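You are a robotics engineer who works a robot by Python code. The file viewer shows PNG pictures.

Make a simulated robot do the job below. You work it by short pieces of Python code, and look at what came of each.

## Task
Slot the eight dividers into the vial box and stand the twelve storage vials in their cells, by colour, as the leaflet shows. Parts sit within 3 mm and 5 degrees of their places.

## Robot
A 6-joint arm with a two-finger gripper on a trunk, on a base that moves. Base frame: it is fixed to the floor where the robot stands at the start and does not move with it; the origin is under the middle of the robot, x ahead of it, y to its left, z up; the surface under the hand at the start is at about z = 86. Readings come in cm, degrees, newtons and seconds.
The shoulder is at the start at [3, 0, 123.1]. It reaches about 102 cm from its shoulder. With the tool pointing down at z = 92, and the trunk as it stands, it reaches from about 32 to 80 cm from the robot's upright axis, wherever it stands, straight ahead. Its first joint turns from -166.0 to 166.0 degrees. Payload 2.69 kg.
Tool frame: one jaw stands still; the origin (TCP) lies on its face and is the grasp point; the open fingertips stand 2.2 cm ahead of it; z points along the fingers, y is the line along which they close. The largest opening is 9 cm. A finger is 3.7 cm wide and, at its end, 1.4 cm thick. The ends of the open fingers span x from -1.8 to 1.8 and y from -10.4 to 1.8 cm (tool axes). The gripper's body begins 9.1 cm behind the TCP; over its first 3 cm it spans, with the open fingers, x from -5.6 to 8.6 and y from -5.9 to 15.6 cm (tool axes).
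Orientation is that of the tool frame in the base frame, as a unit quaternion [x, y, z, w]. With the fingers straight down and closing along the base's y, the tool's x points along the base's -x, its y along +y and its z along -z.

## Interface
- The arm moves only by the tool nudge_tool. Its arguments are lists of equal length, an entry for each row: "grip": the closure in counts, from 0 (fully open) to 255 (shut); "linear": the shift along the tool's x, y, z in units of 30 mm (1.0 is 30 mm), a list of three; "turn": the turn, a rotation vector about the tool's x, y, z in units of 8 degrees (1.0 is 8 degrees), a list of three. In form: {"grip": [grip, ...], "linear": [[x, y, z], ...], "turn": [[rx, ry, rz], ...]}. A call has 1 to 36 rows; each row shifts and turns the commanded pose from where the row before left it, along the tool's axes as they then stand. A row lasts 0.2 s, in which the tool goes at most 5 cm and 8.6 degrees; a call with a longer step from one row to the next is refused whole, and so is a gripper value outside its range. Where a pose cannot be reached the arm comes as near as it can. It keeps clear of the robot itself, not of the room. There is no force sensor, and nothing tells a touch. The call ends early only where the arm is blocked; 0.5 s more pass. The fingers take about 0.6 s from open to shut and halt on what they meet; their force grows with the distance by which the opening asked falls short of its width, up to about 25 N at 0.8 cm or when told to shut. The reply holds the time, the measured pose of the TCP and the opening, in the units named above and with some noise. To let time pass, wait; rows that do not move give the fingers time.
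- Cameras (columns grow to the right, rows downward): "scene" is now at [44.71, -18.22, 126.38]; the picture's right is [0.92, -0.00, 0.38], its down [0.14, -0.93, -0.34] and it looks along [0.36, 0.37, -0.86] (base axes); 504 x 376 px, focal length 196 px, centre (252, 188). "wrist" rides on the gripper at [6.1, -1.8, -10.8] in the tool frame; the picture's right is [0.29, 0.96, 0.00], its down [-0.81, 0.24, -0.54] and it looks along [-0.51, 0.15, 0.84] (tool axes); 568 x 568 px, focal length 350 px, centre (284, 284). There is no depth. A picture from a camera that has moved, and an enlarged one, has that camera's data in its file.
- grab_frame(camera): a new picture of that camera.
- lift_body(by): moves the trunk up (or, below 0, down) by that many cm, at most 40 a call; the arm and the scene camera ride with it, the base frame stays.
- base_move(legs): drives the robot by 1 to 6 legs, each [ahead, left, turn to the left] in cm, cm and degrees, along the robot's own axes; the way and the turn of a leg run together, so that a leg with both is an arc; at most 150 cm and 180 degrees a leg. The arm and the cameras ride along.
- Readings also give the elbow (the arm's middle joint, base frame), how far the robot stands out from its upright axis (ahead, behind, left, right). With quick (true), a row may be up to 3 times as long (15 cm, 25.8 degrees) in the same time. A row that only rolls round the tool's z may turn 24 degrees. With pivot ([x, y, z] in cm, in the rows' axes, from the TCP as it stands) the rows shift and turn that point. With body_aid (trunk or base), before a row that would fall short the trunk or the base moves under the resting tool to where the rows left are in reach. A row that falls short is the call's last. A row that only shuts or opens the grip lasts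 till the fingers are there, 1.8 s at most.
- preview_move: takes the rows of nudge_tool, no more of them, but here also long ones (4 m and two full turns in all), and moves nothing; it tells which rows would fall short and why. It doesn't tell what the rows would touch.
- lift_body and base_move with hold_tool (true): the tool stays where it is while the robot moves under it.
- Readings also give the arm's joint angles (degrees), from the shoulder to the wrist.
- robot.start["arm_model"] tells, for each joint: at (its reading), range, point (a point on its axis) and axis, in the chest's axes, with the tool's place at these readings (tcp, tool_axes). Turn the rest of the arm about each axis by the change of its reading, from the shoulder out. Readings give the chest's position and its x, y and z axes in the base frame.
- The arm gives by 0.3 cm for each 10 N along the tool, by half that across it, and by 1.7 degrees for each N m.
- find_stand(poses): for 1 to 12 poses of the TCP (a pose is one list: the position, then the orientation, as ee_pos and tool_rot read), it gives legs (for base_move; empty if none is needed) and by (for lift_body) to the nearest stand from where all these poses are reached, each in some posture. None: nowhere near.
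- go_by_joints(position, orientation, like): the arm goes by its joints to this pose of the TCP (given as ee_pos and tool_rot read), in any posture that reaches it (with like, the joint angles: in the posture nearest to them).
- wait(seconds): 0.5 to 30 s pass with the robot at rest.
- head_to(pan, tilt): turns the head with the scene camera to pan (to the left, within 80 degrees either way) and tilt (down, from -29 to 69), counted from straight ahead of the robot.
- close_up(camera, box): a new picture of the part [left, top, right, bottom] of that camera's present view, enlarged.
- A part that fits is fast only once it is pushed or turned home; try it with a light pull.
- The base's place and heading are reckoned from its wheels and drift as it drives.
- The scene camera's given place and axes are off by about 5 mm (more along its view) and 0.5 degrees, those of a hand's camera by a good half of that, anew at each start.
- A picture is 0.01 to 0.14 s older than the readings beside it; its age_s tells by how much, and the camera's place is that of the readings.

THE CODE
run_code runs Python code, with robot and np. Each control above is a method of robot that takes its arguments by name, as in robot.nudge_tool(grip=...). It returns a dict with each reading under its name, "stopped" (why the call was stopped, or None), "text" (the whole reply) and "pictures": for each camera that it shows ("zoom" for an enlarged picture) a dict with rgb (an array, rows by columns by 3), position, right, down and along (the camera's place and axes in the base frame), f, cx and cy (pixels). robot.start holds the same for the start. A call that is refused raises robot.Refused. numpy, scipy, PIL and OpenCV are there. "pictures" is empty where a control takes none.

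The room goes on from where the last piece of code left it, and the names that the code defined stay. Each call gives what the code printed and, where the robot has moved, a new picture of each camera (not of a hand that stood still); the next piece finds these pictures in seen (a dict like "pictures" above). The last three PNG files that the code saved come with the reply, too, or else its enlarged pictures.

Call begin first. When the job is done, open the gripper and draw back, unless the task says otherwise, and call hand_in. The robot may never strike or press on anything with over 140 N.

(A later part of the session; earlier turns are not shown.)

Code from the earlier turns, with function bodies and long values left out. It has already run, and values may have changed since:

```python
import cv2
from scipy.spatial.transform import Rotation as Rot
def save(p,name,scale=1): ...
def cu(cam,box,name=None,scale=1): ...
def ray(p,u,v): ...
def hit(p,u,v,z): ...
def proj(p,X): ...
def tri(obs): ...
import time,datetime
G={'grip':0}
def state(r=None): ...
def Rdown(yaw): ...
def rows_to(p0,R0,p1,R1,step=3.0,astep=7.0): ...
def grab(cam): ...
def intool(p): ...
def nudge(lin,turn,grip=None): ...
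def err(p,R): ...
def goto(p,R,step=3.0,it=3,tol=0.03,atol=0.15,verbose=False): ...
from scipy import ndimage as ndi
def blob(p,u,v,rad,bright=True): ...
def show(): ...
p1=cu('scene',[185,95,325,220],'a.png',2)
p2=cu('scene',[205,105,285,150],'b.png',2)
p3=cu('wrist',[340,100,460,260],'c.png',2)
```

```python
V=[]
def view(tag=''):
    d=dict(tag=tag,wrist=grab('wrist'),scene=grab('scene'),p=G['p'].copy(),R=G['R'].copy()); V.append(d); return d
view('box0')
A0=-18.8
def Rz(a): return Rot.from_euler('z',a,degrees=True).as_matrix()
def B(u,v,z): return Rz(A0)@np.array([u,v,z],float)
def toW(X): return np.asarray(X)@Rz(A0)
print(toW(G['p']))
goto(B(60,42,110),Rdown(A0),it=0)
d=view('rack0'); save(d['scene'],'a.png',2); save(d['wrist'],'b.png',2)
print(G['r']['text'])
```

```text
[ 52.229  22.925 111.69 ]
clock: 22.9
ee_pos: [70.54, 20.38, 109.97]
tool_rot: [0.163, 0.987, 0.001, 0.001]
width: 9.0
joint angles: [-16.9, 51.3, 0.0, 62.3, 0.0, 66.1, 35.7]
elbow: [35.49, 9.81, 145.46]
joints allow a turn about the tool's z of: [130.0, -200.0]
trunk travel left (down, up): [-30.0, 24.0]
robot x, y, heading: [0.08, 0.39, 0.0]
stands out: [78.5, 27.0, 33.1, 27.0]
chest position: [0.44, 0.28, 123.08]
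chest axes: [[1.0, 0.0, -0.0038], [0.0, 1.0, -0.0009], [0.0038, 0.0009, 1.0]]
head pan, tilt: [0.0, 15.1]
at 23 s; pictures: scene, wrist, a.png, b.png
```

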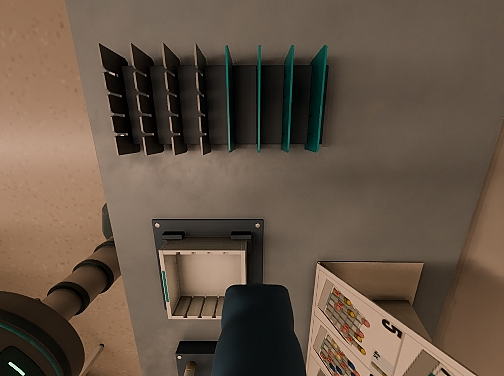

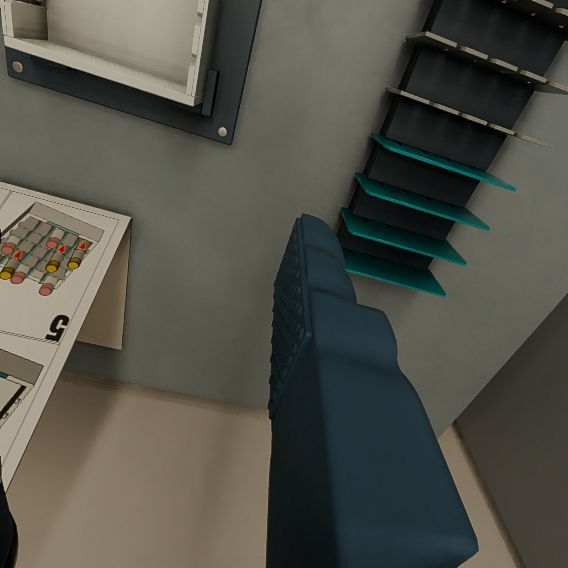

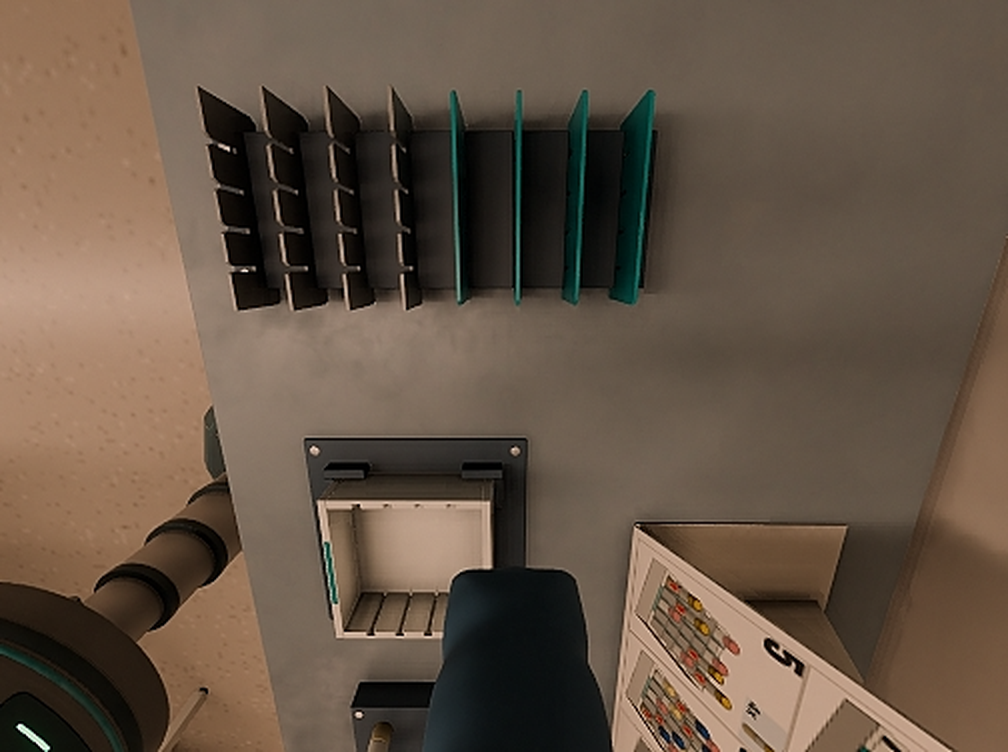

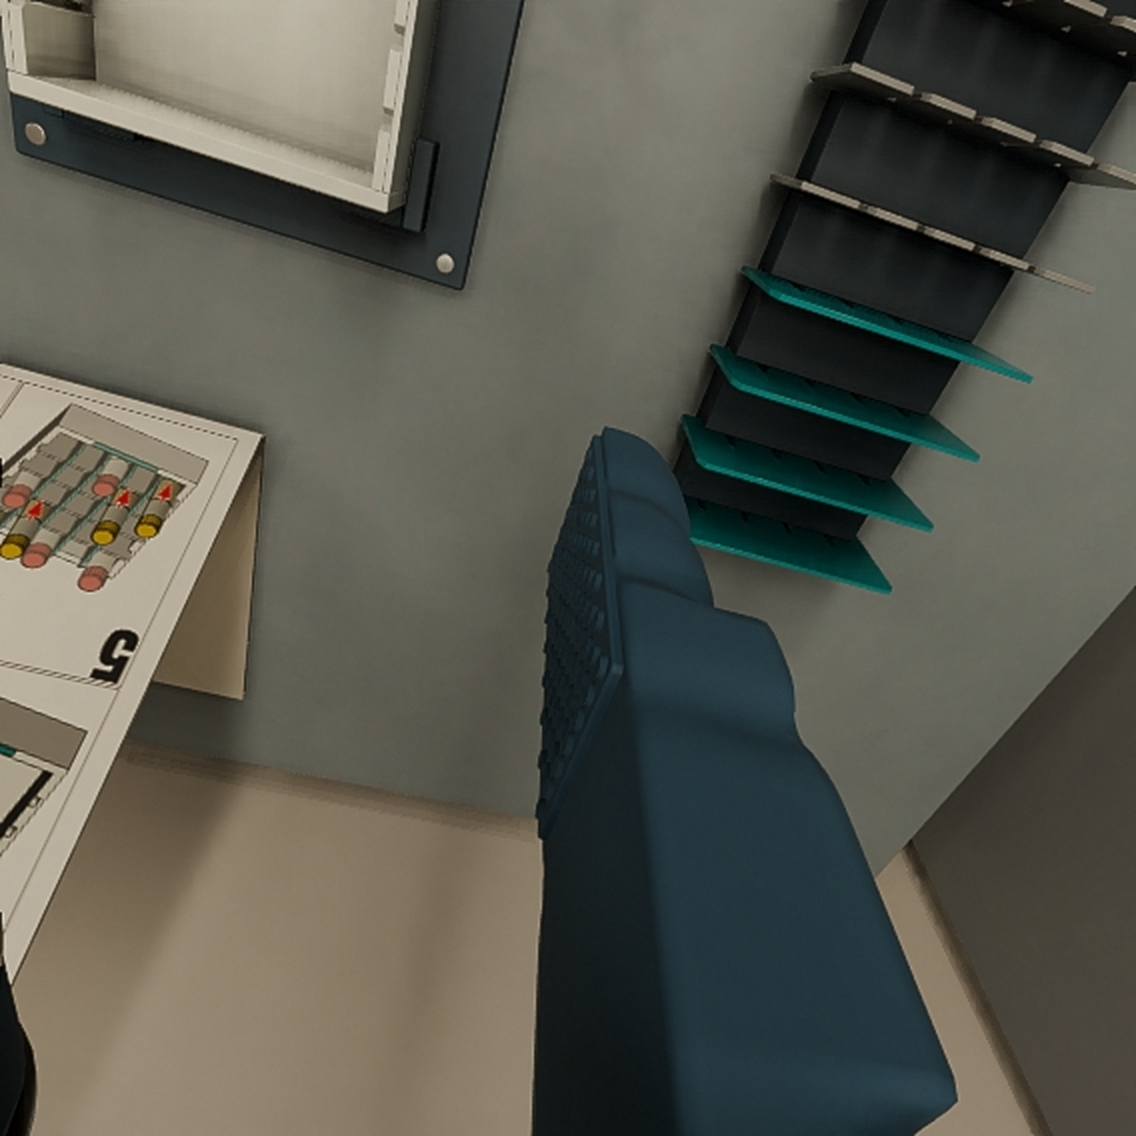

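```python
s=V[-1]['scene'];w=V[-1]['wrist']
for n,(a,b) in dict(t0=((455,92),(1031,379)),t3=((653,92),(890,592)),t0n=((461,302),(774,297)),g3=((391,88),(1094,290)),g3n=((405,308),(803,183)),sc=((515,451),(445,263)),lf=((636,524),(263,435))).items():
    X,e=tri([(s,a[0]/2,a[1]/2),(w,b[0]/2,b[1]/2)]);print(n,toW(X),e)
print('edge',toW(hit(s,65,0,86)),toW(hit(s,140,376,86)))
q=Rot.from_matrix(Rdown(71.2)).as_quat()
print(robot.find_stand(poses=[list(B(66,52,93))+list(q)])['text'])
goto(B(50,15,112),Rdown(A0),it=0)
```

```text
t0 [57.378 60.178 93.334] [array([-3.2, -2.6]), array([-5.2,  2.6])]
t3 [67.367 59.555 94.492] [array([-1.2, -0.6]), array([-1.2,  1. ])]
t0n [57.443 49.368 92.707] [array([-1.6, -0.9]), array([-2.3,  2. ])]
g3 [53.881 60.652 92.757] [array([-4. , -3.3]), array([-7.1,  3.3])]
g3n [53.697 48.954 91.57 ] [array([-2.2, -1.1]), array([-3.6,  3.1])]
sc [61.053 36.415 86.187] [array([-0.5, -0.3]), array([-0.6,  0.8])]
lf [72.259 28.76  85.514] [array([0.1, 0.1]), array([ 0.1, -0.2])]
edge [36.219 67.878 86.   ] [35.913  0.72  86.   ]
legs: [[15.0, 15.0, 0.0]]
by: 0.0
at 26 s; pictures: scene, wrist
```

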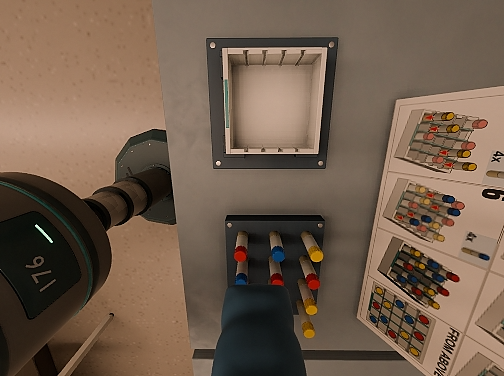

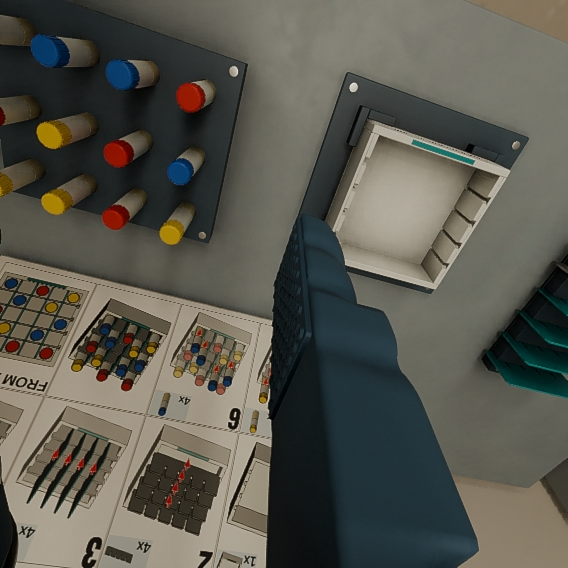

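```python
r=robot.base_move(legs=[[7.1,20.8,0]]); print(r['text']); state(r)
state(robot.wait(seconds=1))
print(toW(G['p']))
d=view('afterbase'); save(d['scene'],'a.png',2)
```

```text
clock: 28.1
ee_pos: [59.13, 18.55, 112.18]
tool_rot: [0.167, 0.986, -0.001, -0.003]
width: 9.0
joint angles: [2.3, 22.2, 0.0, 111.6, 0.0, 46.3, 16.6]
elbow: [28.73, 19.98, 159.36]
trunk travel left (down, up): [-30.0, 24.0]
robot x, y, heading: [7.16, 20.73, -0.5]
stands out: [60.0, 27.0, 27.0, 27.0]
chest position: [7.45, 20.6, 122.99]
chest axes: [[1.0, -0.0044, -0.0029], [0.0044, 1.0, -0.0001], [0.0029, 0.0001, 1.0]]
head pan, tilt: [0.0, 15.1]
[ 49.936  36.363 112.12 ]
at 29 s; pictures: scene, wrist, a.png
```

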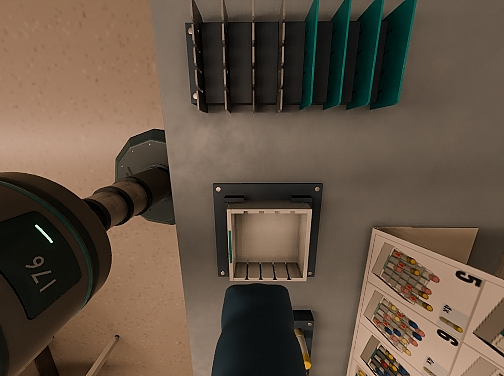

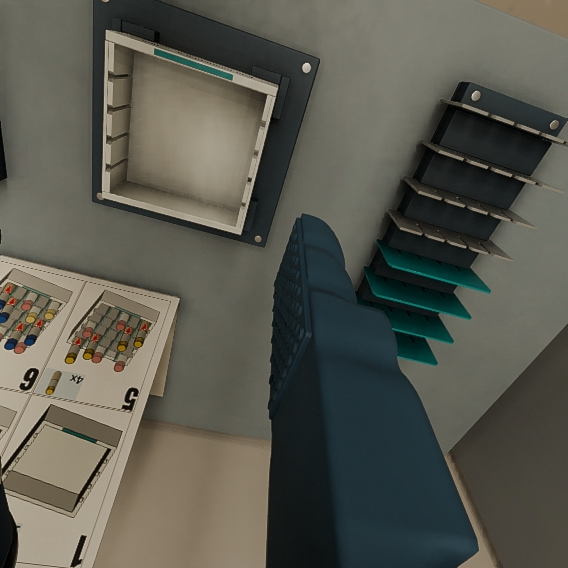

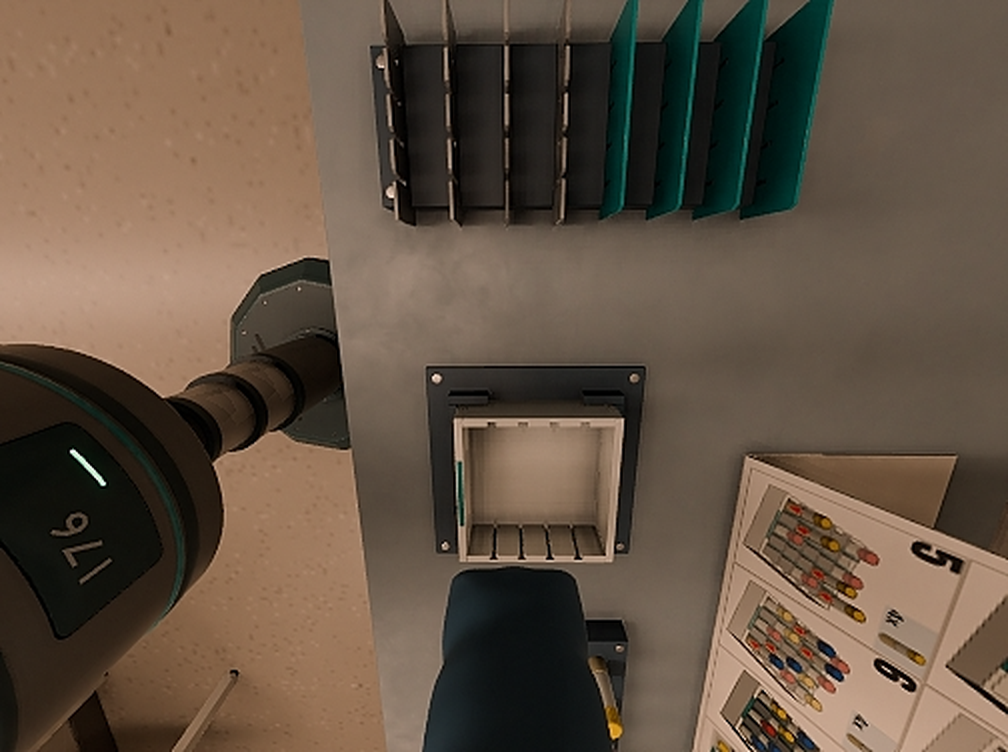

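```python
RW=Rz(A0)
def Wp(p):
    q=dict(p); 
    for k in ('position','right','down','along'): q[k]=toW(np.array(p[k],float))
    M=np.array([q['right'],q['down'],q['along']]).T
    U,_,Vt=np.linalg.svd(M); M=U@Vt
    q['right'],q['down'],q['along']=M.T; q['M']=M
    return q
def grabW(cam): return Wp(grab(cam))
SZ={'wrist':(568,568),'scene':(504,376)}
def zoomat(cam,u,v,z=6):
    w,h=SZ[cam]; bw,bh=w/z,h/z
    l=min(max(u-bw/2,0),w-bw); t=min(max(v-bh/2,0),h-bh)
    return Wp(robot.close_up(camera=cam,box=[float(l),float(t),float(l+bw),float(t+bh)])['pictures']['zoom'])
s=Wp(V[-1]['scene']);w=Wp(V[-1]['wrist'])
for n,(a,b) in dict(b0=((436,378),(306,68)),b1=((634,378),(258,239)),b2=((620,547),(100,196)),r0=((391,191),(476,95)),r1=((380,62),(555,125))).items():
    X,e=tri([(s,a[0]/2,a[1]/2),(w,b[0],b[1])]);print(n,X,e)
print(hit(s,445/2,546/2,86.5),hit(s,619/2,648/2,88.6))
t=time.time();z=zoomat('wrist',306,68);print(time.time()-t,z['f'],z['cx'],z['cy']);save(z,'a.png')
z=zoomat('scene',317,189);save(z,'b.png')
z=zoomat('wrist',500,110);save(z,'c.png')
```

```text
b0 [43.914 36.647 86.359] [array([-0.8, -0.4]), array([-1.3,  1.4])]
b1 [60.807 36.673 87.069] [array([0.3, 0.1]), array([ 0.3, -0.4])]
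b2 [61.281 19.019 85.763] [array([0.4, 0.2]), array([ 0.4, -0.6])]
r0 [41.796 51.03  88.948] [array([-2.1, -1.4]), array([-3.8,  2.5])]
r1 [41.96  58.325 89.994] [array([-2.6, -2.4]), array([-5. ,  2.2])]
[44.094 19.803 86.5  ] [60.977  9.758 88.6  ]
0.5304431915283203 2100.5 151.9 1580.9
at 29 s; pictures: a.png, b.png, c.png
```

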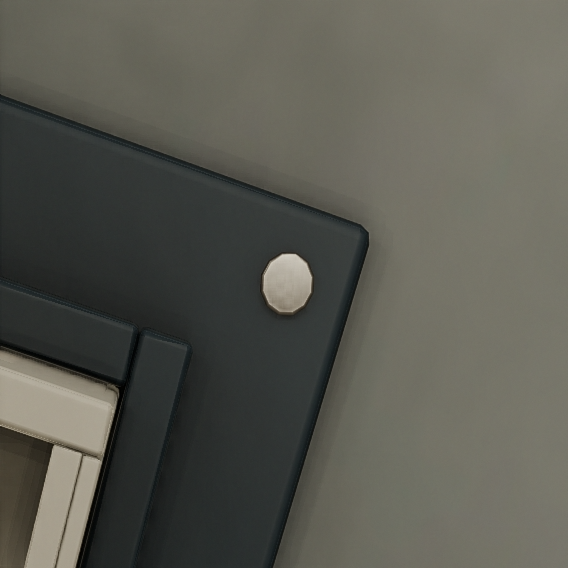

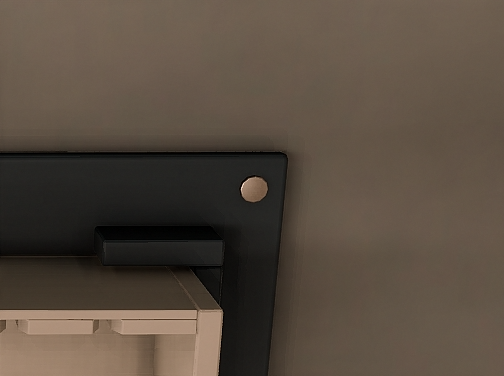

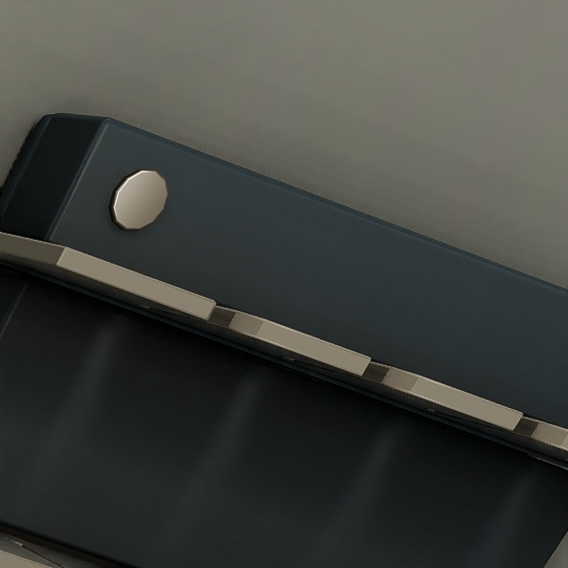

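```python
LM={'b0':[44.1,36.6,86.6],'b1':[61.0,36.6,86.6],'b2':[61.0,19.7,86.6],'b3':[44.1,19.7,86.6],
    'r0':[41.8,51.0,88.2],'r1':[41.8,58.5,88.2],
    'v0':[45.9,9.7,88.6],'v1':[60.5,9.7,88.6],'v2':[60.5,-8.7,88.6],'v3':[45.9,-8.7,88.6]}
LM={k:np.array(v) for k,v in LM.items()}
TH=np.linspace(0,2*np.pi,48,endpoint=False)
def circ(X,r): return X+np.c_[r*np.cos(TH),r*np.sin(TH),0*TH]
def finddisc(z,X,r=0.4,search=1.2):
    g=cv2.GaussianBlur(z['rgb'].astype(np.float32)@np.array([.6,.3,.1],np.float32),(0,0),0.8)
    c=proj(z,X)[0]; pc=proj(z,circ(X,r)).astype(np.float32)
    area=cv2.contourArea(pc); (_, _),(e1,e2),_=cv2.fitEllipse(pc)
    rad=e2/2/r*search
    h,w=g.shape
    yy,xx=np.mgrid[:h,:w]; near=np.hypot(xx-c[0],yy-c[1])<rad
    if near.sum()<50: return None
    lo=np.percentile(g[near],25)
    best=None
    for th in (lo+22,lo+35,lo+55):
        cs,_=cv2.findContours((g>th).astype(np.uint8),cv2.RETR_LIST,cv2.CHAIN_APPROX_NONE)
        for k in cs:
            a=cv2.contourArea(k)
            if not(0.65*area<a<1.45*area) or len(k)<12: continue
            k=k[:,0,:].astype(np.float32)
            if k[:,0].min()<1 or k[:,1].min()<1 or k[:,0].max()>w-2 or k[:,1].max()>h-2: continue
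            (x,y),(a1,a2),an=cv2.fitEllipse(k)
            if np.hypot(x-c[0],y-c[1])>rad: continue
            if abs((a1/a2)/(e1/e2)-1)>0.12: continue
            ca,sa=np.cos(np.radians(an)),np.sin(np.radians(an))
            d=k-[x,y]; rr=np.hypot((d[:,0]*ca+d[:,1]*sa)/(a1/2),(-d[:,0]*sa+d[:,1]*ca)/(a2/2))
            if rr.std()>0.022+0.3/(a1/2)*0.8: continue
            best=(x+.5,y+.5,np.sqrt((a1+1)*(a2+1)/(e1*e2))*r); break
        if best: break
    return best
FMASK={}
def occl(cam,u,v):
    if cam=='wrist': poly=np.array([(300,212),(325,218),(345,255),(360,300),(388,312),(402,370),(480,545),(480,568),(265,568),(270,300)],np.float32)
    else: poly=np.array([(225,287),(285,283),(296,320),(308,376),(210,376),(218,320)],np.float32)
    return cv2.pointPolygonTest(poly,(float(u),float(v)),True)>-4
def marks(cam,p,fix=lambda z:z,search=1.2,keys=None):
    out={}; w,h=SZ[cam]; pf=fix(p)
    for k,X in LM.items():
        if keys and k not in keys: continue
        if (X-pf['position'])@pf['along']<3: continue
        u,v=proj(pf,X)[0]
        if not(3<u<w-3 and 3<v<h-3) or occl(cam,u,v): continue
        dist=np.linalg.norm(X-pf['position'])
        z=zoomat(cam,u,v,6 if dist>20 or cam=='scene' else 5)
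        b=finddisc(fix(z),X,search=search)
        if b: out[k]=((b[0]-z['cx'])/z['f'],(b[1]-z['cy'])/z['f'],b[2])
    return out
for cam in ('wrist','scene'):
    p=grabW(cam); m=marks(cam,p)
    for k,(a,b,r) in m.items(): print(cam,k,np.array([a*p['f']+p['cx'],b*p['f']+p['cy']]),proj(p,LM[k]),round(r,3))
```

```text
wrist b0 [306.574  67.855] [[303.707  71.657]] 0.383
wrist b1 [258.131 239.05 ] [[257.501 238.158]] 0.396
wrist r0 [476.116  95.92 ] [[467.997  96.728]] 0.394
wrist r1 [554.467 124.903] [[540.173 122.952]] 0.389
scene b0 [218.33  189.437] [[218.032 189.226]] 0.375
scene b1 [317.357 189.248] [[317.557 188.822]] 0.384
scene b2 [310.038 273.435] [[310.391 273.685]] 0.386
scene b3 [222.697 273.256] [[222.475 273.808]] 0.383
scene v1 [310.009 324.407] [[307.037 324.232]] 0.39
at 29 s; pictures: 100_zoom.png, 101_zoom.png, 102_zoom.png
```

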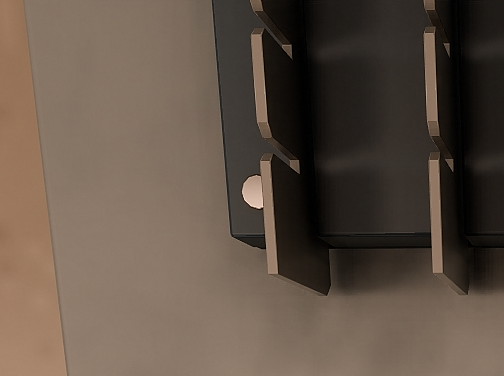

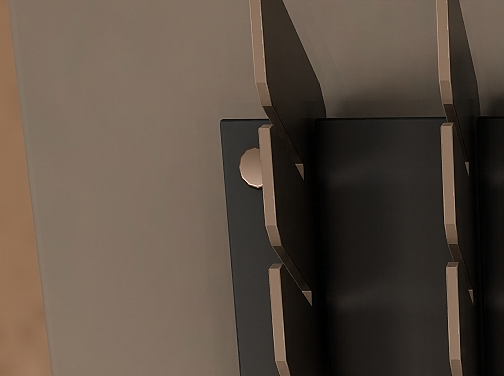

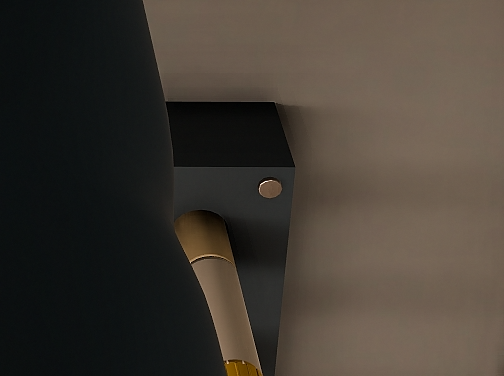

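```python
def RdW(yaw,tx=0,ty=0):  # orientation in W frame
    return Rdown(yaw)@Rot.from_euler('xy',[tx,ty],degrees=True).as_matrix()
def gotoW(p,R,**k):
    k.setdefault('it',0)
    return goto(RW@np.array(p,float),RW@R,**k)
CAL=[]
def calview(fix={'wrist':lambda z:z,'scene':lambda z:z},search=1.5):
    state(robot.wait(seconds=0.5))
    d=dict(p=toW(G['p']),R=RW.T@G['R'],q=G['r']['joint angles'],chest=G['r']['chest position'])
    for cam in ('wrist','scene'):
        p=grabW(cam); d[cam]=p; d['m'+cam]=marks(cam,p,fix[cam],search)
    CAL.append(d); print(len(CAL)-1,d['p'],d['q'],list(d['mwrist']),list(d['mscene']))
    return d
t=time.time()
calview()
for p,R in [((48,40,108),RdW(0,0,0)),((50,24,108),RdW(0)),((54,20,103),RdW(0,0,8)),((50,8,112),RdW(0)),((52,-4,112),RdW(0)),((54,0,110),RdW(45)),((56,5,110),RdW(90)),((56,20,110),RdW(90))]:
    if not gotoW(p,R): break
    calview()
print(time.time()-t)
save(CAL[-1]['scene'],'a.png')
```

```text
0 [ 49.936  36.363 112.12 ] [2.3, 22.2, 0.0, 111.6, 0.1, 46.3, 16.5] ['b0', 'b1', 'r0', 'r1'] ['b0', 'b1', 'b2', 'b3', 'v1']
1 [ 48.106  40.124 108.1  ] [-2.6, 25.0, 0.0, 114.9, -0.2, 39.9, 21.1] ['b0', 'b1', 'r0', 'r1'] ['b0', 'b1', 'v1']
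2 [ 50.109  24.094 107.81 ] [17.1, 24.1, 0.0, 117.1, 0.4, 38.7, 1.4] ['b0', 'b2', 'b3', 'v0', 'v1'] ['b0', 'b1', 'b3', 'v1']
3 [ 54.161  19.917 103.1  ] [21.3, 36.5, 0.0, 104.1, -0.9, 47.0, -2.0] ['b0', 'b2', 'b3', 'v1'] ['b0', 'b1', 'b2', 'v0', 'v1']
4 [ 49.856   7.74  111.81 ] [36.3, 22.7, 0.0, 111.4, 0.1, 46.1, -17.9] ['b3', 'v0', 'v1', 'v3'] ['b2', 'b3', 'v0', 'v1', 'v3']
5 [ 52.045  -4.308 112.13 ] [47.5, 30.0, 0.0, 98.3, 0.3, 51.5, -29.3] ['b2', 'b3', 'v0', 'v2', 'v3'] ['b2', 'b3', 'v0', 'v1']
6 [ 53.903   0.381 109.92 ] [42.2, 31.2, 0.0, 100.1, 0.0, 48.5, -68.6] ['b0', 'b3', 'r0', 'v0', 'v2'] ['b2', 'b3', 'v0', 'v1', 'v3']
7 [ 56.235   5.073 110.28 ] [36.8, 31.5, 0.0, 99.2, -0.2, 48.9, -108.1] ['b1', 'b2', 'v1'] ['b0', 'b2', 'b3', 'v0', 'v1', 'v3']
8 [ 55.519  20.178 110.08 ] [21.4, 27.8, 0.0, 106.0, 0.1, 45.9, -92.8] ['b1', 'b2', 'b3', 'v0'] ['b0', 'b2', 'b3', 'r0', 'v0', 'v1', 'v3']
61.89451599121094
at 45 s; pictures: scene, wrist, a.png
```

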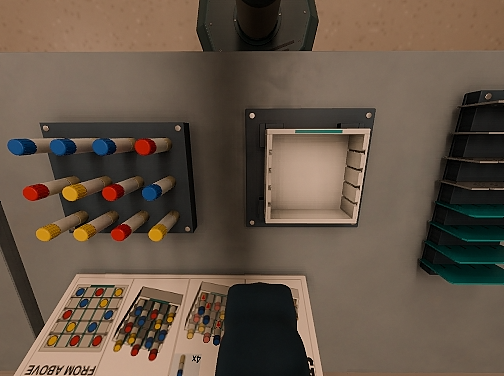

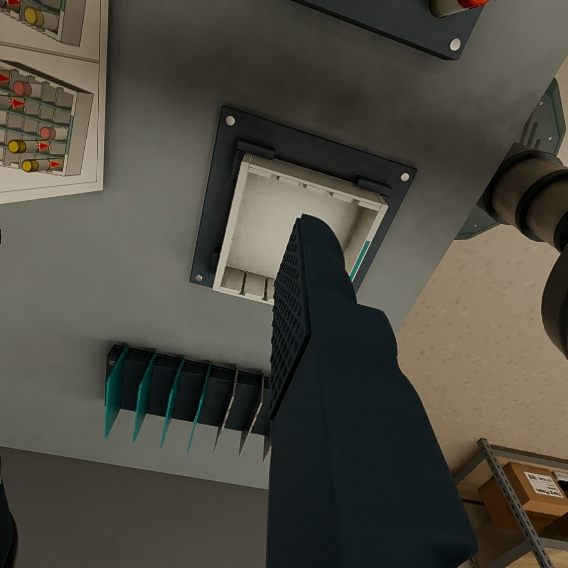

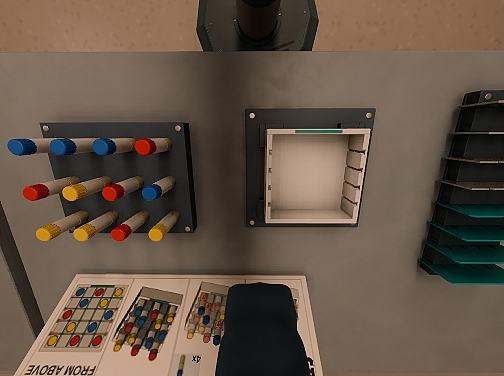

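```python
t=time.time()
for p,R in [((54,28,102),RdW(90)),((52,28,104),RdW(90,0,12)),((52,32,104),RdW(90,-12,0)),((54,44,106),RdW(90)),((60,54,104),RdW(90)),((52,36,108),RdW(135)),((52,28,106),RdW(175)),((54,28,104),RdW(120,8,-8)),((52,26,102),RdW(45)),((53,28,101),RdW(0)),((50,26,106),RdW(-40,0,0)),((48,28,108),RdW(-85,0,0)),((50,26,106),RdW(0,-12,0))]:
    if not gotoW(p,R): break
    calview()
print(time.time()-t)
save(CAL[-1]['scene'],'a.png')
```

```text
9 [ 54.003  27.86  101.81 ] [12.9, 34.5, 0.0, 110.6, 0.2, 34.6, -84.9] ['b1', 'b3'] ['b0', 'b2', 'b3', 'v0', 'v1']
10 [ 51.959  27.967 104.21 ] [7.0, 31.5, 0.0, 112.7, -18.3, 39.5, -63.9] ['b1', 'b2', 'b3'] ['b0', 'b1', 'b3', 'v0', 'v1', 'v3']
11 [ 52.209  32.013 103.8  ] [8.8, 36.5, 0.0, 103.4, 2.3, 51.8, -82.0] ['b1'] ['b0', 'b3', 'r0', 'r1', 'v0', 'v1']
12 [ 54.139  44.279 105.87 ] [-4.1, 34.5, 0.0, 101.8, 0.3, 43.4, -67.6] ['b0', 'b1'] ['b0', 'b1', 'b3', 'r0', 'r1']
13 [ 59.969  53.933 103.91 ] [-10.2, 47.2, 0.0, 80.4, -0.3, 52.4, -61.0] [] ['b0', 'b1']
14 [ 51.927  36.005 108.   ] [3.5, 27.7, 0.0, 110.0, 0.3, 42.3, -120.3] ['b1'] ['b0', 'b1', 'b2', 'b3', 'r0', 'r1', 'v1']
15 [ 51.946  28.036 106.28 ] [12.5, 27.9, 0.0, 113.8, 0.1, 37.9, -168.8] ['b0', 'b2', 'b3', 'v0'] ['b0', 'b1', 'b2', 'b3', 'v0', 'v1']
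16 [ 53.915  27.777 103.8  ] [17.8, 31.6, 0.0, 113.2, 19.7, 33.6, -135.2] ['b1', 'b3'] ['b0', 'b2', 'b3', 'r0', 'v0', 'v1']
17 [ 52.142  26.033 101.9  ] [14.9, 32.5, 0.0, 114.4, 0.7, 32.8, -41.7] ['b0', 'b2', 'r0'] ['b0', 'b1', 'b3', 'v0', 'v1']
18 [ 52.885  28.039 101.12 ] [12.4, 34.5, 0.0, 112.3, -0.2, 33.4, 6.2] ['b0', 'b2'] ['b0', 'b1', 'b2', 'v0', 'v1']
19 [ 50.081  26.007 106.02 ] [14.7, 26.2, 0.0, 117.4, 0.1, 36.2, 43.8] ['b1', 'b2', 'b3', 'v0', 'v1'] ['b0', 'b1', 'b2', 'v0', 'v1', 'v2']
20 [ 48.009  28.122 107.91 ] [12.0, 22.1, 0.0, 120.3, 0.3, 37.2, 91.3] ['b0', 'b1', 'b3', 'v0', 'v3'] ['b0', 'b1', 'b2', 'b3', 'v0', 'v1']
21 [ 49.891  25.942 105.95 ] [20.6, 26.6, 0.0, 117.9, 19.6, 37.5, -17.5] ['b0', 'b2', 'b3', 'r0'] ['b0', 'b1', 'b3', 'v1']
85.23124241828918
at 76 s; pictures: scene, wrist, a.png
```

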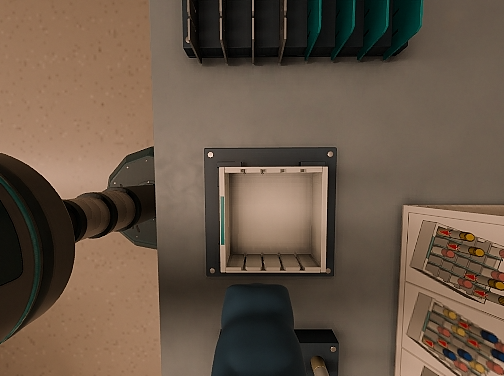

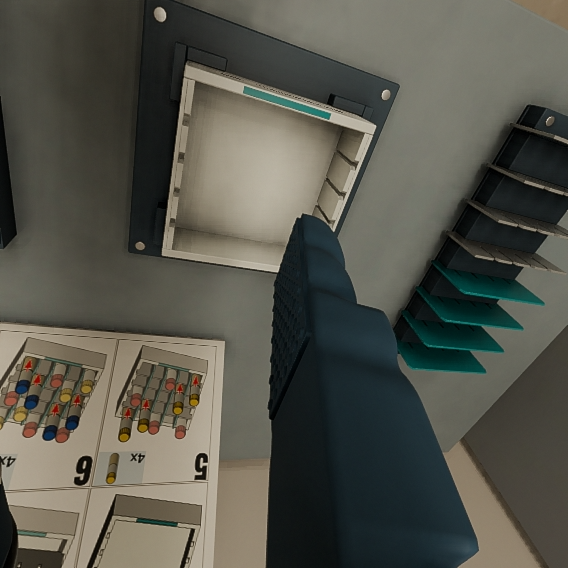

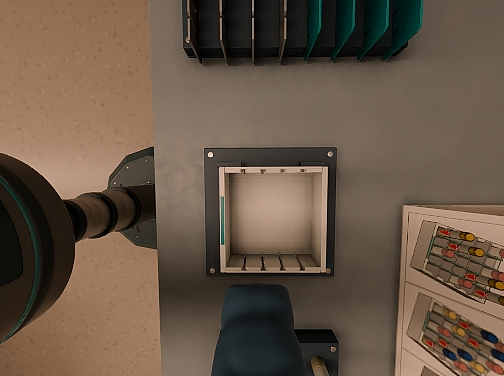

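```python
from scipy.optimize import least_squares
def T(R,p):
    M=np.eye(4);M[:3,:3]=R;M[:3,3]=p;return M
def Tc(p): return T(p['M'],p['position'])
def Tv(x): return T(Rot.from_rotvec(np.radians(x[3:6])).as_matrix(),x[:3])
def vT(M): return np.r_[M[:3,3],np.degrees(Rot.from_matrix(M[:3,:3]).as_rotvec())]
inv=np.linalg.inv
def meanT(Ts): return T(Rot.from_matrix([t[:3,:3] for t in Ts]).mean().as_matrix(),np.mean([t[:3,3] for t in Ts],0))
Nw=meanT([inv(T(d['R'],d['p']))@Tc(d['wrist']) for d in CAL]); Ns=meanT([inv(T(d['R'],d['p']))@Tc(d['scene']) for d in CAL])
print(Nw,Ns)
print('ee vs wrist',np.std([vT(inv(T(d['R'],d['p']))@Tc(d['wrist'])@inv(Nw)) for d in CAL],0))
print('scene vs wrist',np.std([vT(Ns@inv(Tc(d['scene']))@Tc(d['wrist'])@inv(Nw)) for d in CAL],0))
keys=list(LM)
def unpack(x):
    Hw=Nw@Tv(x[:6]);Hs=Ns@Tv(x[6:12]);L=x[16:16+3*len(keys)].reshape(-1,3);P=x[16+3*len(keys):].reshape(-1,6)
    return Hw,Hs,L,P
def res(x,detail=False,free=False):
    Hw,Hs,L,P=unpack(x);r=[];info=[]
    for i,d in enumerate(CAL):
        Tt=Tc(d['wrist'])@inv(Nw)@Tv(P[i])
        for ci,(cam,H) in enumerate((('wrist',Hw),('scene',Hs))):
            C=inv(Tt@H)
            for k,(a,b,_) in d['m'+cam].items():
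                c=C[:3,:3]@L[keys.index(k)]+C[:3,3]
                n=c[:2]/c[2]; n=n*(1+x[12+ci]+x[14+ci]*(n@n))
                e=(n-[a,b])*c[2]
                r+=list(e/0.01); info.append((i,cam,k,e))
    r+=list((P/[.1,.1,.1,.2,.2,.2]).ravel())+list(x[:12]/np.array([.3,.3,.3,.4,.4,.4,.6,.6,.6,.7,.7,.7]))+list(x[12:16]/(0.02 if free else 1e-5))
    return info if detail else np.array(r)
x0=np.r_[np.zeros(16),np.array([LM[k] for k in keys]).ravel(),np.zeros(6*len(CAL))]
for free in (True,False):
    sol=least_squares(res,x0,loss='soft_l1',f_scale=2,kwargs=dict(free=free),x_scale='jac');x=sol.x
    Hw,Hs,L,P=unpack(x)
    print(sol.cost,x[:6],x[6:12],x[12:16]*100)
    info=res(x,True);E=np.array([e[3] for e in info]);print('rms',E.std(0),np.abs(E).max())
    print('P std',P.std(0))
for k,l in zip(keys,L): print(k,l)
print(P)
print([(i,c,k,e.round(3)) for i,c,k,e in info if np.abs(e).max()>0.025])
```

```text
[[  0.288  -0.808  -0.514   6.091]
 [  0.957   0.243   0.155  -1.797]
 [ -0.     -0.537   0.844 -10.872]
 [  0.      0.      0.      1.   ]] [[-1.    -0.     0.     0.006]
 [ 0.    -0.966 -0.26   9.002]
 [ 0.    -0.26   0.966 -6.639]
 [ 0.     0.     0.     1.   ]]
ee vs wrist [0.079 0.102 0.115 0.073 0.077 0.086]
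scene vs wrist [0.07  0.07  0.083 0.052 0.053 0.05 ]
773.9983220834634 [ 0.051 -0.041  0.549  0.075  0.037 -0.115] [-0.298 -0.171 -0.699 -0.176 -0.209 -0.09 ] [-0.898 -0.432 -0.468 -0.195]
rms [0.027 0.03 ] 0.13163437189159674
P std [0.077 0.065 0.094 0.102 0.085 0.084]
812.9354138441778 [ 0.046 -0.056  0.358  0.135  0.071 -0.114] [-0.304 -0.184 -0.72  -0.183 -0.198 -0.085] [-0. -0. -0.  0.]
rms [0.027 0.033] 0.13802462029444026
P std [0.077 0.063 0.096 0.085 0.09  0.078]
b0 [43.687 36.697 87.108]
b1 [60.629 36.691 86.989]
b2 [60.593 19.803 87.064]
b3 [43.683 19.807 87.071]
r0 [41.503 51.124 88.9  ]
r1 [41.499 59.08  88.896]
v0 [45.457  9.574 89.048]
v1 [60.771  9.569 89.04 ]
v2 [60.734 -8.746 89.059]
v3 [45.443 -8.698 89.051]
[[ 0.087 -0.076  0.046 -0.038  0.04  -0.078]
 [ 0.057 -0.114  0.15   0.07   0.083 -0.072]
 [-0.018 -0.058  0.062 -0.003 -0.101  0.063]
 [-0.037 -0.025 -0.042 -0.085  0.111 -0.045]
 [ 0.047 -0.019  0.081  0.045 -0.156 -0.054]
 [ 0.039  0.008 -0.06  -0.059 -0.174  0.032]
 [-0.171  0.009  0.069 -0.108 -0.047 -0.008]
 [ 0.017  0.109  0.084  0.138 -0.043  0.092]
 [ 0.    -0.012  0.058  0.124  0.101  0.05 ]
 [-0.045  0.063 -0.062  0.015 -0.022 -0.108]
 [-0.039 -0.011 -0.084 -0.01   0.033 -0.001]
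 [-0.054  0.074 -0.102 -0.069 -0.031 -0.011]
 [-0.008 -0.092 -0.016 -0.046  0.234 -0.02 ]
 [ 0.095  0.055  0.037 -0.172  0.06  -0.123]
 [ 0.227  0.056  0.06   0.067  0.017 -0.076]
 [ 0.065 -0.09  -0.058 -0.064 -0.073  0.227]
 [-0.064  0.001 -0.206  0.038  0.043  0.103]
 [-0.079 -0.029 -0.152 -0.036 -0.042  0.012]
 [-0.025  0.028 -0.167 -0.015  0.073 -0.043]
 [-0.002  0.112  0.121  0.118  0.     0.005]
 [-0.053 -0.039  0.059  0.169 -0.045  0.051]
 [-0.     0.07   0.059 -0.045 -0.007 -0.013]]
[(1, 'scene', 'b0', array([0.031, 0.006])), (1, 'scene', 'b1', array([ 0.029, -0.022])), (2, 'scene', 'v1', array([ 0.026, -0.008])), (3, 'wrist', 'b0', array([ 0.006, -0.054])), (3, 'wrist', 'b3', array([ 0.01 , -0.036])), (3, 'scene', 'b1', array([0.034, 0.02 ])), (3, 'scene', 'b2', array([ 0.031, -0.   ])), (6, 'wrist', 'v0', array([0.028, 0.019])), (6, 'wrist', 'v2', array([0.03 , 0.003])), (6, 'scene', 'b2', array([-0.003,  0.027])), (6, 'scene', 'b3', array([0.   , 0.051])), (7, 'wrist', 'b2', array([0.01 , 0.083])), (7, 'wrist', 'v1', array([0.02 , 0.099])), (7, 'scene', 'b2', array([-0.035, -0.005])), (8, 'wrist', 'b2', array([0.021, 0.08 ])), (8, 'wrist', 'b3', array([-0.004,  0.068])), (8, 'wrist', 'v0', array([-0.026,  0.087])), (8, 'scene', 'b0', array([-0.027,  0.008])), (8, 'scene', 'b2', array([-0.035, -0.004])), (8, 'scene', 'b3', array([-0.041,  0.012])), (8, 'scene', 'v0', array([-0.026,  0.009])), (9, 'wrist', 'b3', array([-0.022,  0.082])), (10, 'wrist', 'b1', array([0.002, 0.039])), (10, 'wrist', 'b2', array([0.018, 0.085])), (10, 'wrist', 'b3', array([-0.004,  0.075])), (10, 'scene', 'b1', array([-0.053, -0.   ])), (11, 'wrist', 'b1', array([0.031, 0.04 ])), (12, 'wrist', 'b0', array([-0.002,  0.068])), (12, 'wrist', 'b1', array([0.003, 0.079])), (12, 'scene', 'b0',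 array([-0.043,  0.006])), (12, 'scene', 'b1', array([-0.027, -0.003])), (14, 'wrist', 'b1', array([-0.045,  0.138])), (14, 'scene', 'b1', array([-0.017, -0.026])), (15, 'wrist', 'b0', array([-0.069,  0.129])), (15, 'wrist', 'b2', array([-0.131,  0.08 ])), (15, 'wrist', 'b3', array([-0.085,  0.05 ])), (15, 'wrist', 'v0', array([-0.12 ,  0.014])), (15, 'scene', 'b1', array([-0.058, -0.019])), (15, 'scene', 'b2', array([-0.052, -0.007])), (15, 'scene', 'b3', array([-0.053, -0.038])), (15, 'scene', 'v0', array([-0.073, -0.005])), (15, 'scene', 'v1', array([-0.034,  0.003])), (16, 'wrist', 'b1', array([0.001, 0.071])), (16, 'wrist', 'b3', array([-0.071,  0.087])), (16, 'scene', 'b3', array([-0.026, -0.003])), (17, 'wrist', 'b2', array([0.033, 0.02 ])), (17, 'scene', 'b0', array([0.005, 0.027])), (17, 'scene', 'b1', array([-0.051,  0.015])), (18, 'wrist', 'b0', array([ 0.01 , -0.046])), (18, 'wrist', 'b2', array([ 0.001, -0.027])), (19, 'wrist', 'b1', array([-0.009, -0.029])), (19, 'wrist', 'b3', array([-0.038, -0.057])), (19, 'wrist', 'v0', array([-0.048, -0.05 ])), (19, 'wrist', 'v1', array([-0.035, -0.012])), (19, 'scene', 'b0', array([-0.027, -0.016])), (19, 'scene', 'b1', array([ 0.039, -0.062])), (19, 'scene', 'b2', array([ 0.035, -0.034])), (19, 'scene', 'v0', array([ 0.011, -0.028])), (19, 'scene', 'v1', array([ 0.017, -0.032])), (20, 'wrist', 'b0', array([-0.095, -0.021])), (20, 'wrist', 'b1', array([-0.055, -0.02 ])), (20, 'wrist', 'b3', array([-0.082,  0.   ])), (20, 'wrist', 'v0', array([-0.073, -0.003])), (20, 'wrist', 'v3', array([-0.045, -0.006])), (20, 'scene', 'b1', array([-0.002, -0.101])), (20, 'scene', 'b2', array([ 0.015, -0.077])), (20, 'scene', 'b3', array([ 0.02 , -0.053])), (20, 'scene', 'v0', array([ 0.005, -0.071])), (20, 'scene', 'v1', array([-0.002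, -0.065])), (21, 'wrist', 'b3', array([ 0.021, -0.027]))]
at 76 s; pictures: none, as the robot has not moved
```

```python
def unpack(x):
    Hw=Nw@Tv(x[:6]);Hs=Ns@Tv(x[6:12]);L=x[22:22+3*len(keys)].reshape(-1,3);P=x[22+3*len(keys):].reshape(-1,6)
    return Hw,Hs,L,P
def sceneT(Tt,Hs,o):
    M=Tt@Hs; M=M.copy(); M[:3,3]+=o[:3]; M[:3,:3]=Rot.from_rotvec(np.radians(o[3:6])).as_matrix()@M[:3,:3]; return M
def res(x,detail=False,free=False):
    Hw,Hs,L,P=unpack(x);r=[];info=[]
    for i,d in enumerate(CAL):
        Tt=Tc(d['wrist'])@inv(Nw)@Tv(P[i])
        for ci,(cam,C) in enumerate((('wrist',inv(Tt@Hw)),('scene',inv(sceneT(Tt,Hs,x[16:22]))))):
            for k,(a,b,_) in d['m'+cam].items():
                c=C[:3,:3]@L[keys.index(k)]+C[:3,3]
                n=c[:2]/c[2]; n=n*(1+x[12+ci]+x[14+ci]*(n@n))
                e=(n-[a,b])*c[2]
                r+=list(e/0.01); info.append((i,cam,k,e))
    r+=list((P/[.08,.08,.08,.1,.1,.1]).ravel())+list(x[:12]/np.array([.3,.3,.3,.4,.4,.4,.6,.6,.6,.7,.7,.7]))+list(x[12:16]/(0.02 if free else 1e-5))+list(x[16:22]/.6)
    return info if detail else np.array(r)
x0=np.r_[np.zeros(22),np.array([LM[k] for k in keys]).ravel(),np.zeros(6*len(CAL))]
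for free in (True,False):
    sol=least_squares(res,x0,loss='soft_l1',f_scale=2,kwargs=dict(free=free),x_scale='jac');x=sol.x
    Hw,Hs,L,P=unpack(x)
    print(sol.cost,x[:6],x[6:12],x[12:16]*100,x[16:22])
    info=res(x,True);E=np.array([e[3] for e in info]);print('rms',E.std(0),np.abs(E).max())
    print('P std',P.std(0))
for k,l in zip(keys,L): print(k,l)
print([(i,c,k,e.round(3)) for i,c,k,e in info if np.abs(e).max()>0.02])
```

```text
36.71624921473231 [ 0.031 -0.138  0.428  0.054 -0.025 -0.11 ] [-0.274 -0.258 -0.685 -0.238 -0.268 -0.035] [-0.065  0.    -0.021 -0.031] [ 0.101 -0.051 -0.044  0.005  0.011 -0.011]
rms [0.002 0.002] 0.007952040296044993
P std [0.061 0.052 0.084 0.046 0.044 0.053]
37.42578205647543 [ 0.03  -0.142  0.419  0.057 -0.021 -0.108] [-0.275 -0.256 -0.68  -0.233 -0.267 -0.032] [-0.  0.  0. -0.] [ 0.1   -0.051 -0.046  0.005  0.008 -0.009]
rms [0.002 0.002] 0.00884049191214687
P std [0.061 0.053 0.085 0.048 0.046 0.053]
b0 [43.734 36.717 86.867]
b1 [60.706 36.691 86.862]
b2 [60.683 19.73  86.857]
b3 [43.712 19.757 86.867]
r0 [41.558 51.187 88.669]
r1 [41.566 59.184 88.648]
v0 [45.487  9.477 88.86 ]
v1 [60.863  9.451 88.852]
v2 [60.824 -8.912 88.847]
v3 [45.449 -8.882 88.858]
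[]
at 76 s; pictures: none, as the robot has not moved
```

```python
OS=x[16:22].copy(); OS[3:]=0
LM={k:l.copy() for k,l in zip(keys,L)}
HW,HS=Hw.copy(),Hs.copy()
def camT(cam,Tt): return Tt@HW if cam=='wrist' else sceneT(Tt,HS,OS)
def fixp(p,cam,Tt):
    q=dict(p);C=camT(cam,Tt);q['M']=C[:3,:3];q['position']=C[:3,3];q['right'],q['down'],q['along']=C[:3,:3].T;q['cam']=cam;q['Tt']=Tt;return q
def locate(verbose=True,use=None):
    w=grabW('wrist');s=grabW('scene')
    T0=meanT([Tc(w)@inv(Nw),Tc(s)@inv(Ns),Tc(w)@inv(Nw),T(RW.T@G['R'],toW(G['p']))])
    m={cam:marks(cam,p,lambda z:fixp(z,cam,T0),0.55,use) for cam,p in (('wrist',w),('scene',s))}
    def f(y,raw=False):
        Tt=T0@Tv(y);r=[]
        for cam in m:
            C=inv(camT(cam,Tt))
            for k,(a,b,_) in m[cam].items():
                c=C[:3,:3]@LM[k]+C[:3,3]; r+=list((c[:2]/c[2]-[a,b])*c[2]/0.004)
        return np.array(r) if raw else np.r_[r,y/[.07,.07,.09,.07,.07,.07]]
    so=least_squares(f,np.zeros(6),loss='soft_l1',f_scale=2)
    Tt=T0@Tv(so.x); G['T']=Tt; G['wrist']=fixp(w,'wrist',Tt); G['scene']=fixp(s,'scene',Tt); G['m']=m
    rr=f(so.x,True)*0.004
    sd=np.sqrt(np.diag(inv(so.jac.T@so.jac)))
    if verbose: print('loc',Tt[:3,3],'ang',angs(Tt),list(m['wrist']),list(m['scene']),'res %.3f'%(np.abs(rr).max() if len(rr) else -1),'sd %.3f'%np.linalg.norm(sd[:3]))
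    return Tt
def angs(Tt):
    R=Tt[:3,:3]; yaw=np.degrees(np.arctan2(-R[0,1],R[1,1]))
    return np.r_[yaw,np.degrees(Rot.from_matrix(Rdown(yaw).T@R).as_rotvec())[:2]].round(2)
def zoomW(cam,pts,margin=6,maxz=6):
    uv=proj(G[cam],np.array(pts,float)); w,h=SZ[cam]
    lo=uv.min(0)-margin;hi=uv.max(0)+margin
    z=max(1,min(maxz,w/(hi[0]-lo[0]),h/(hi[1]-lo[1])))
    c=(lo+hi)/2
    return fixp(zoomat(cam,c[0],c[1],z),cam,G['T'])
def rect(p,O,ex,ey,xr,yr,s=100,grid=True,gain=1.0,gstep=1.0):
    O,ex,ey=[np.array(a,float) for a in (O,ex,ey)]
    xs=np.arange(xr[0],xr[1],1/s)+.5/s; ys=np.arange(yr[1],yr[0],-1/s)-.5/s
    X=O+xs[None,:,None]*ex+ys[:,None,None]*ey
    uv=(proj(p,X.reshape(-1,3))-.5).reshape(len(ys),len(xs),2).astype(np.float32)
    im=cv2.remap(p['rgb'],uv[...,0],uv[...,1],cv2.INTER_CUBIC)
    if gain!=1: im=(255*(im/255.)**(1/gain)).astype(np.uint8)
    if grid:
        im=np.ascontiguousarray(im)
        for a in np.arange(np.ceil(xr[0]/gstep)*gstep,xr[1],gstep):
            cv2.putText(im,'%g'%round(a,2),(int((a-xr[0])*s)+2,12),0,.4,(255,255,0),1)
            for b in np.arange(np.ceil(yr[0]/gstep)*gstep,yr[1],gstep):
                cv2.drawMarker(im,(int((a-xr[0])*s),int((yr[1]-b)*s)),(255,255,0),0,7,1)
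        for b in np.arange(np.ceil(yr[0]/gstep)*gstep,yr[1],gstep): cv2.putText(im,'%g'%round(b,2),(1,int((yr[1]-b)*s)-2),0,.4,(255,255,0),1)
    return im
EU,EV,EZ=np.eye(3)
gotoW((52.2,27,103),RdW(0)); state(); locate()
bc=[[46,22,91.7],[58.5,22,91.7],[58.5,34.5,91.7],[46,34.5,91.7]]
zs=zoomW('scene',bc);zw=zoomW('wrist',bc)
save(zs,'a.png',2);save(zw,'b.png',2)
```

```text
loc [ 52.125  26.986 103.031] ang [0.1  0.03 0.04] ['b0', 'b2', 'v1'] ['b0', 'b1', 'b3', 'v0', 'v1'] res 0.015 sd 0.009
at 77 s; pictures: scene, wrist, a.png, b.png
```

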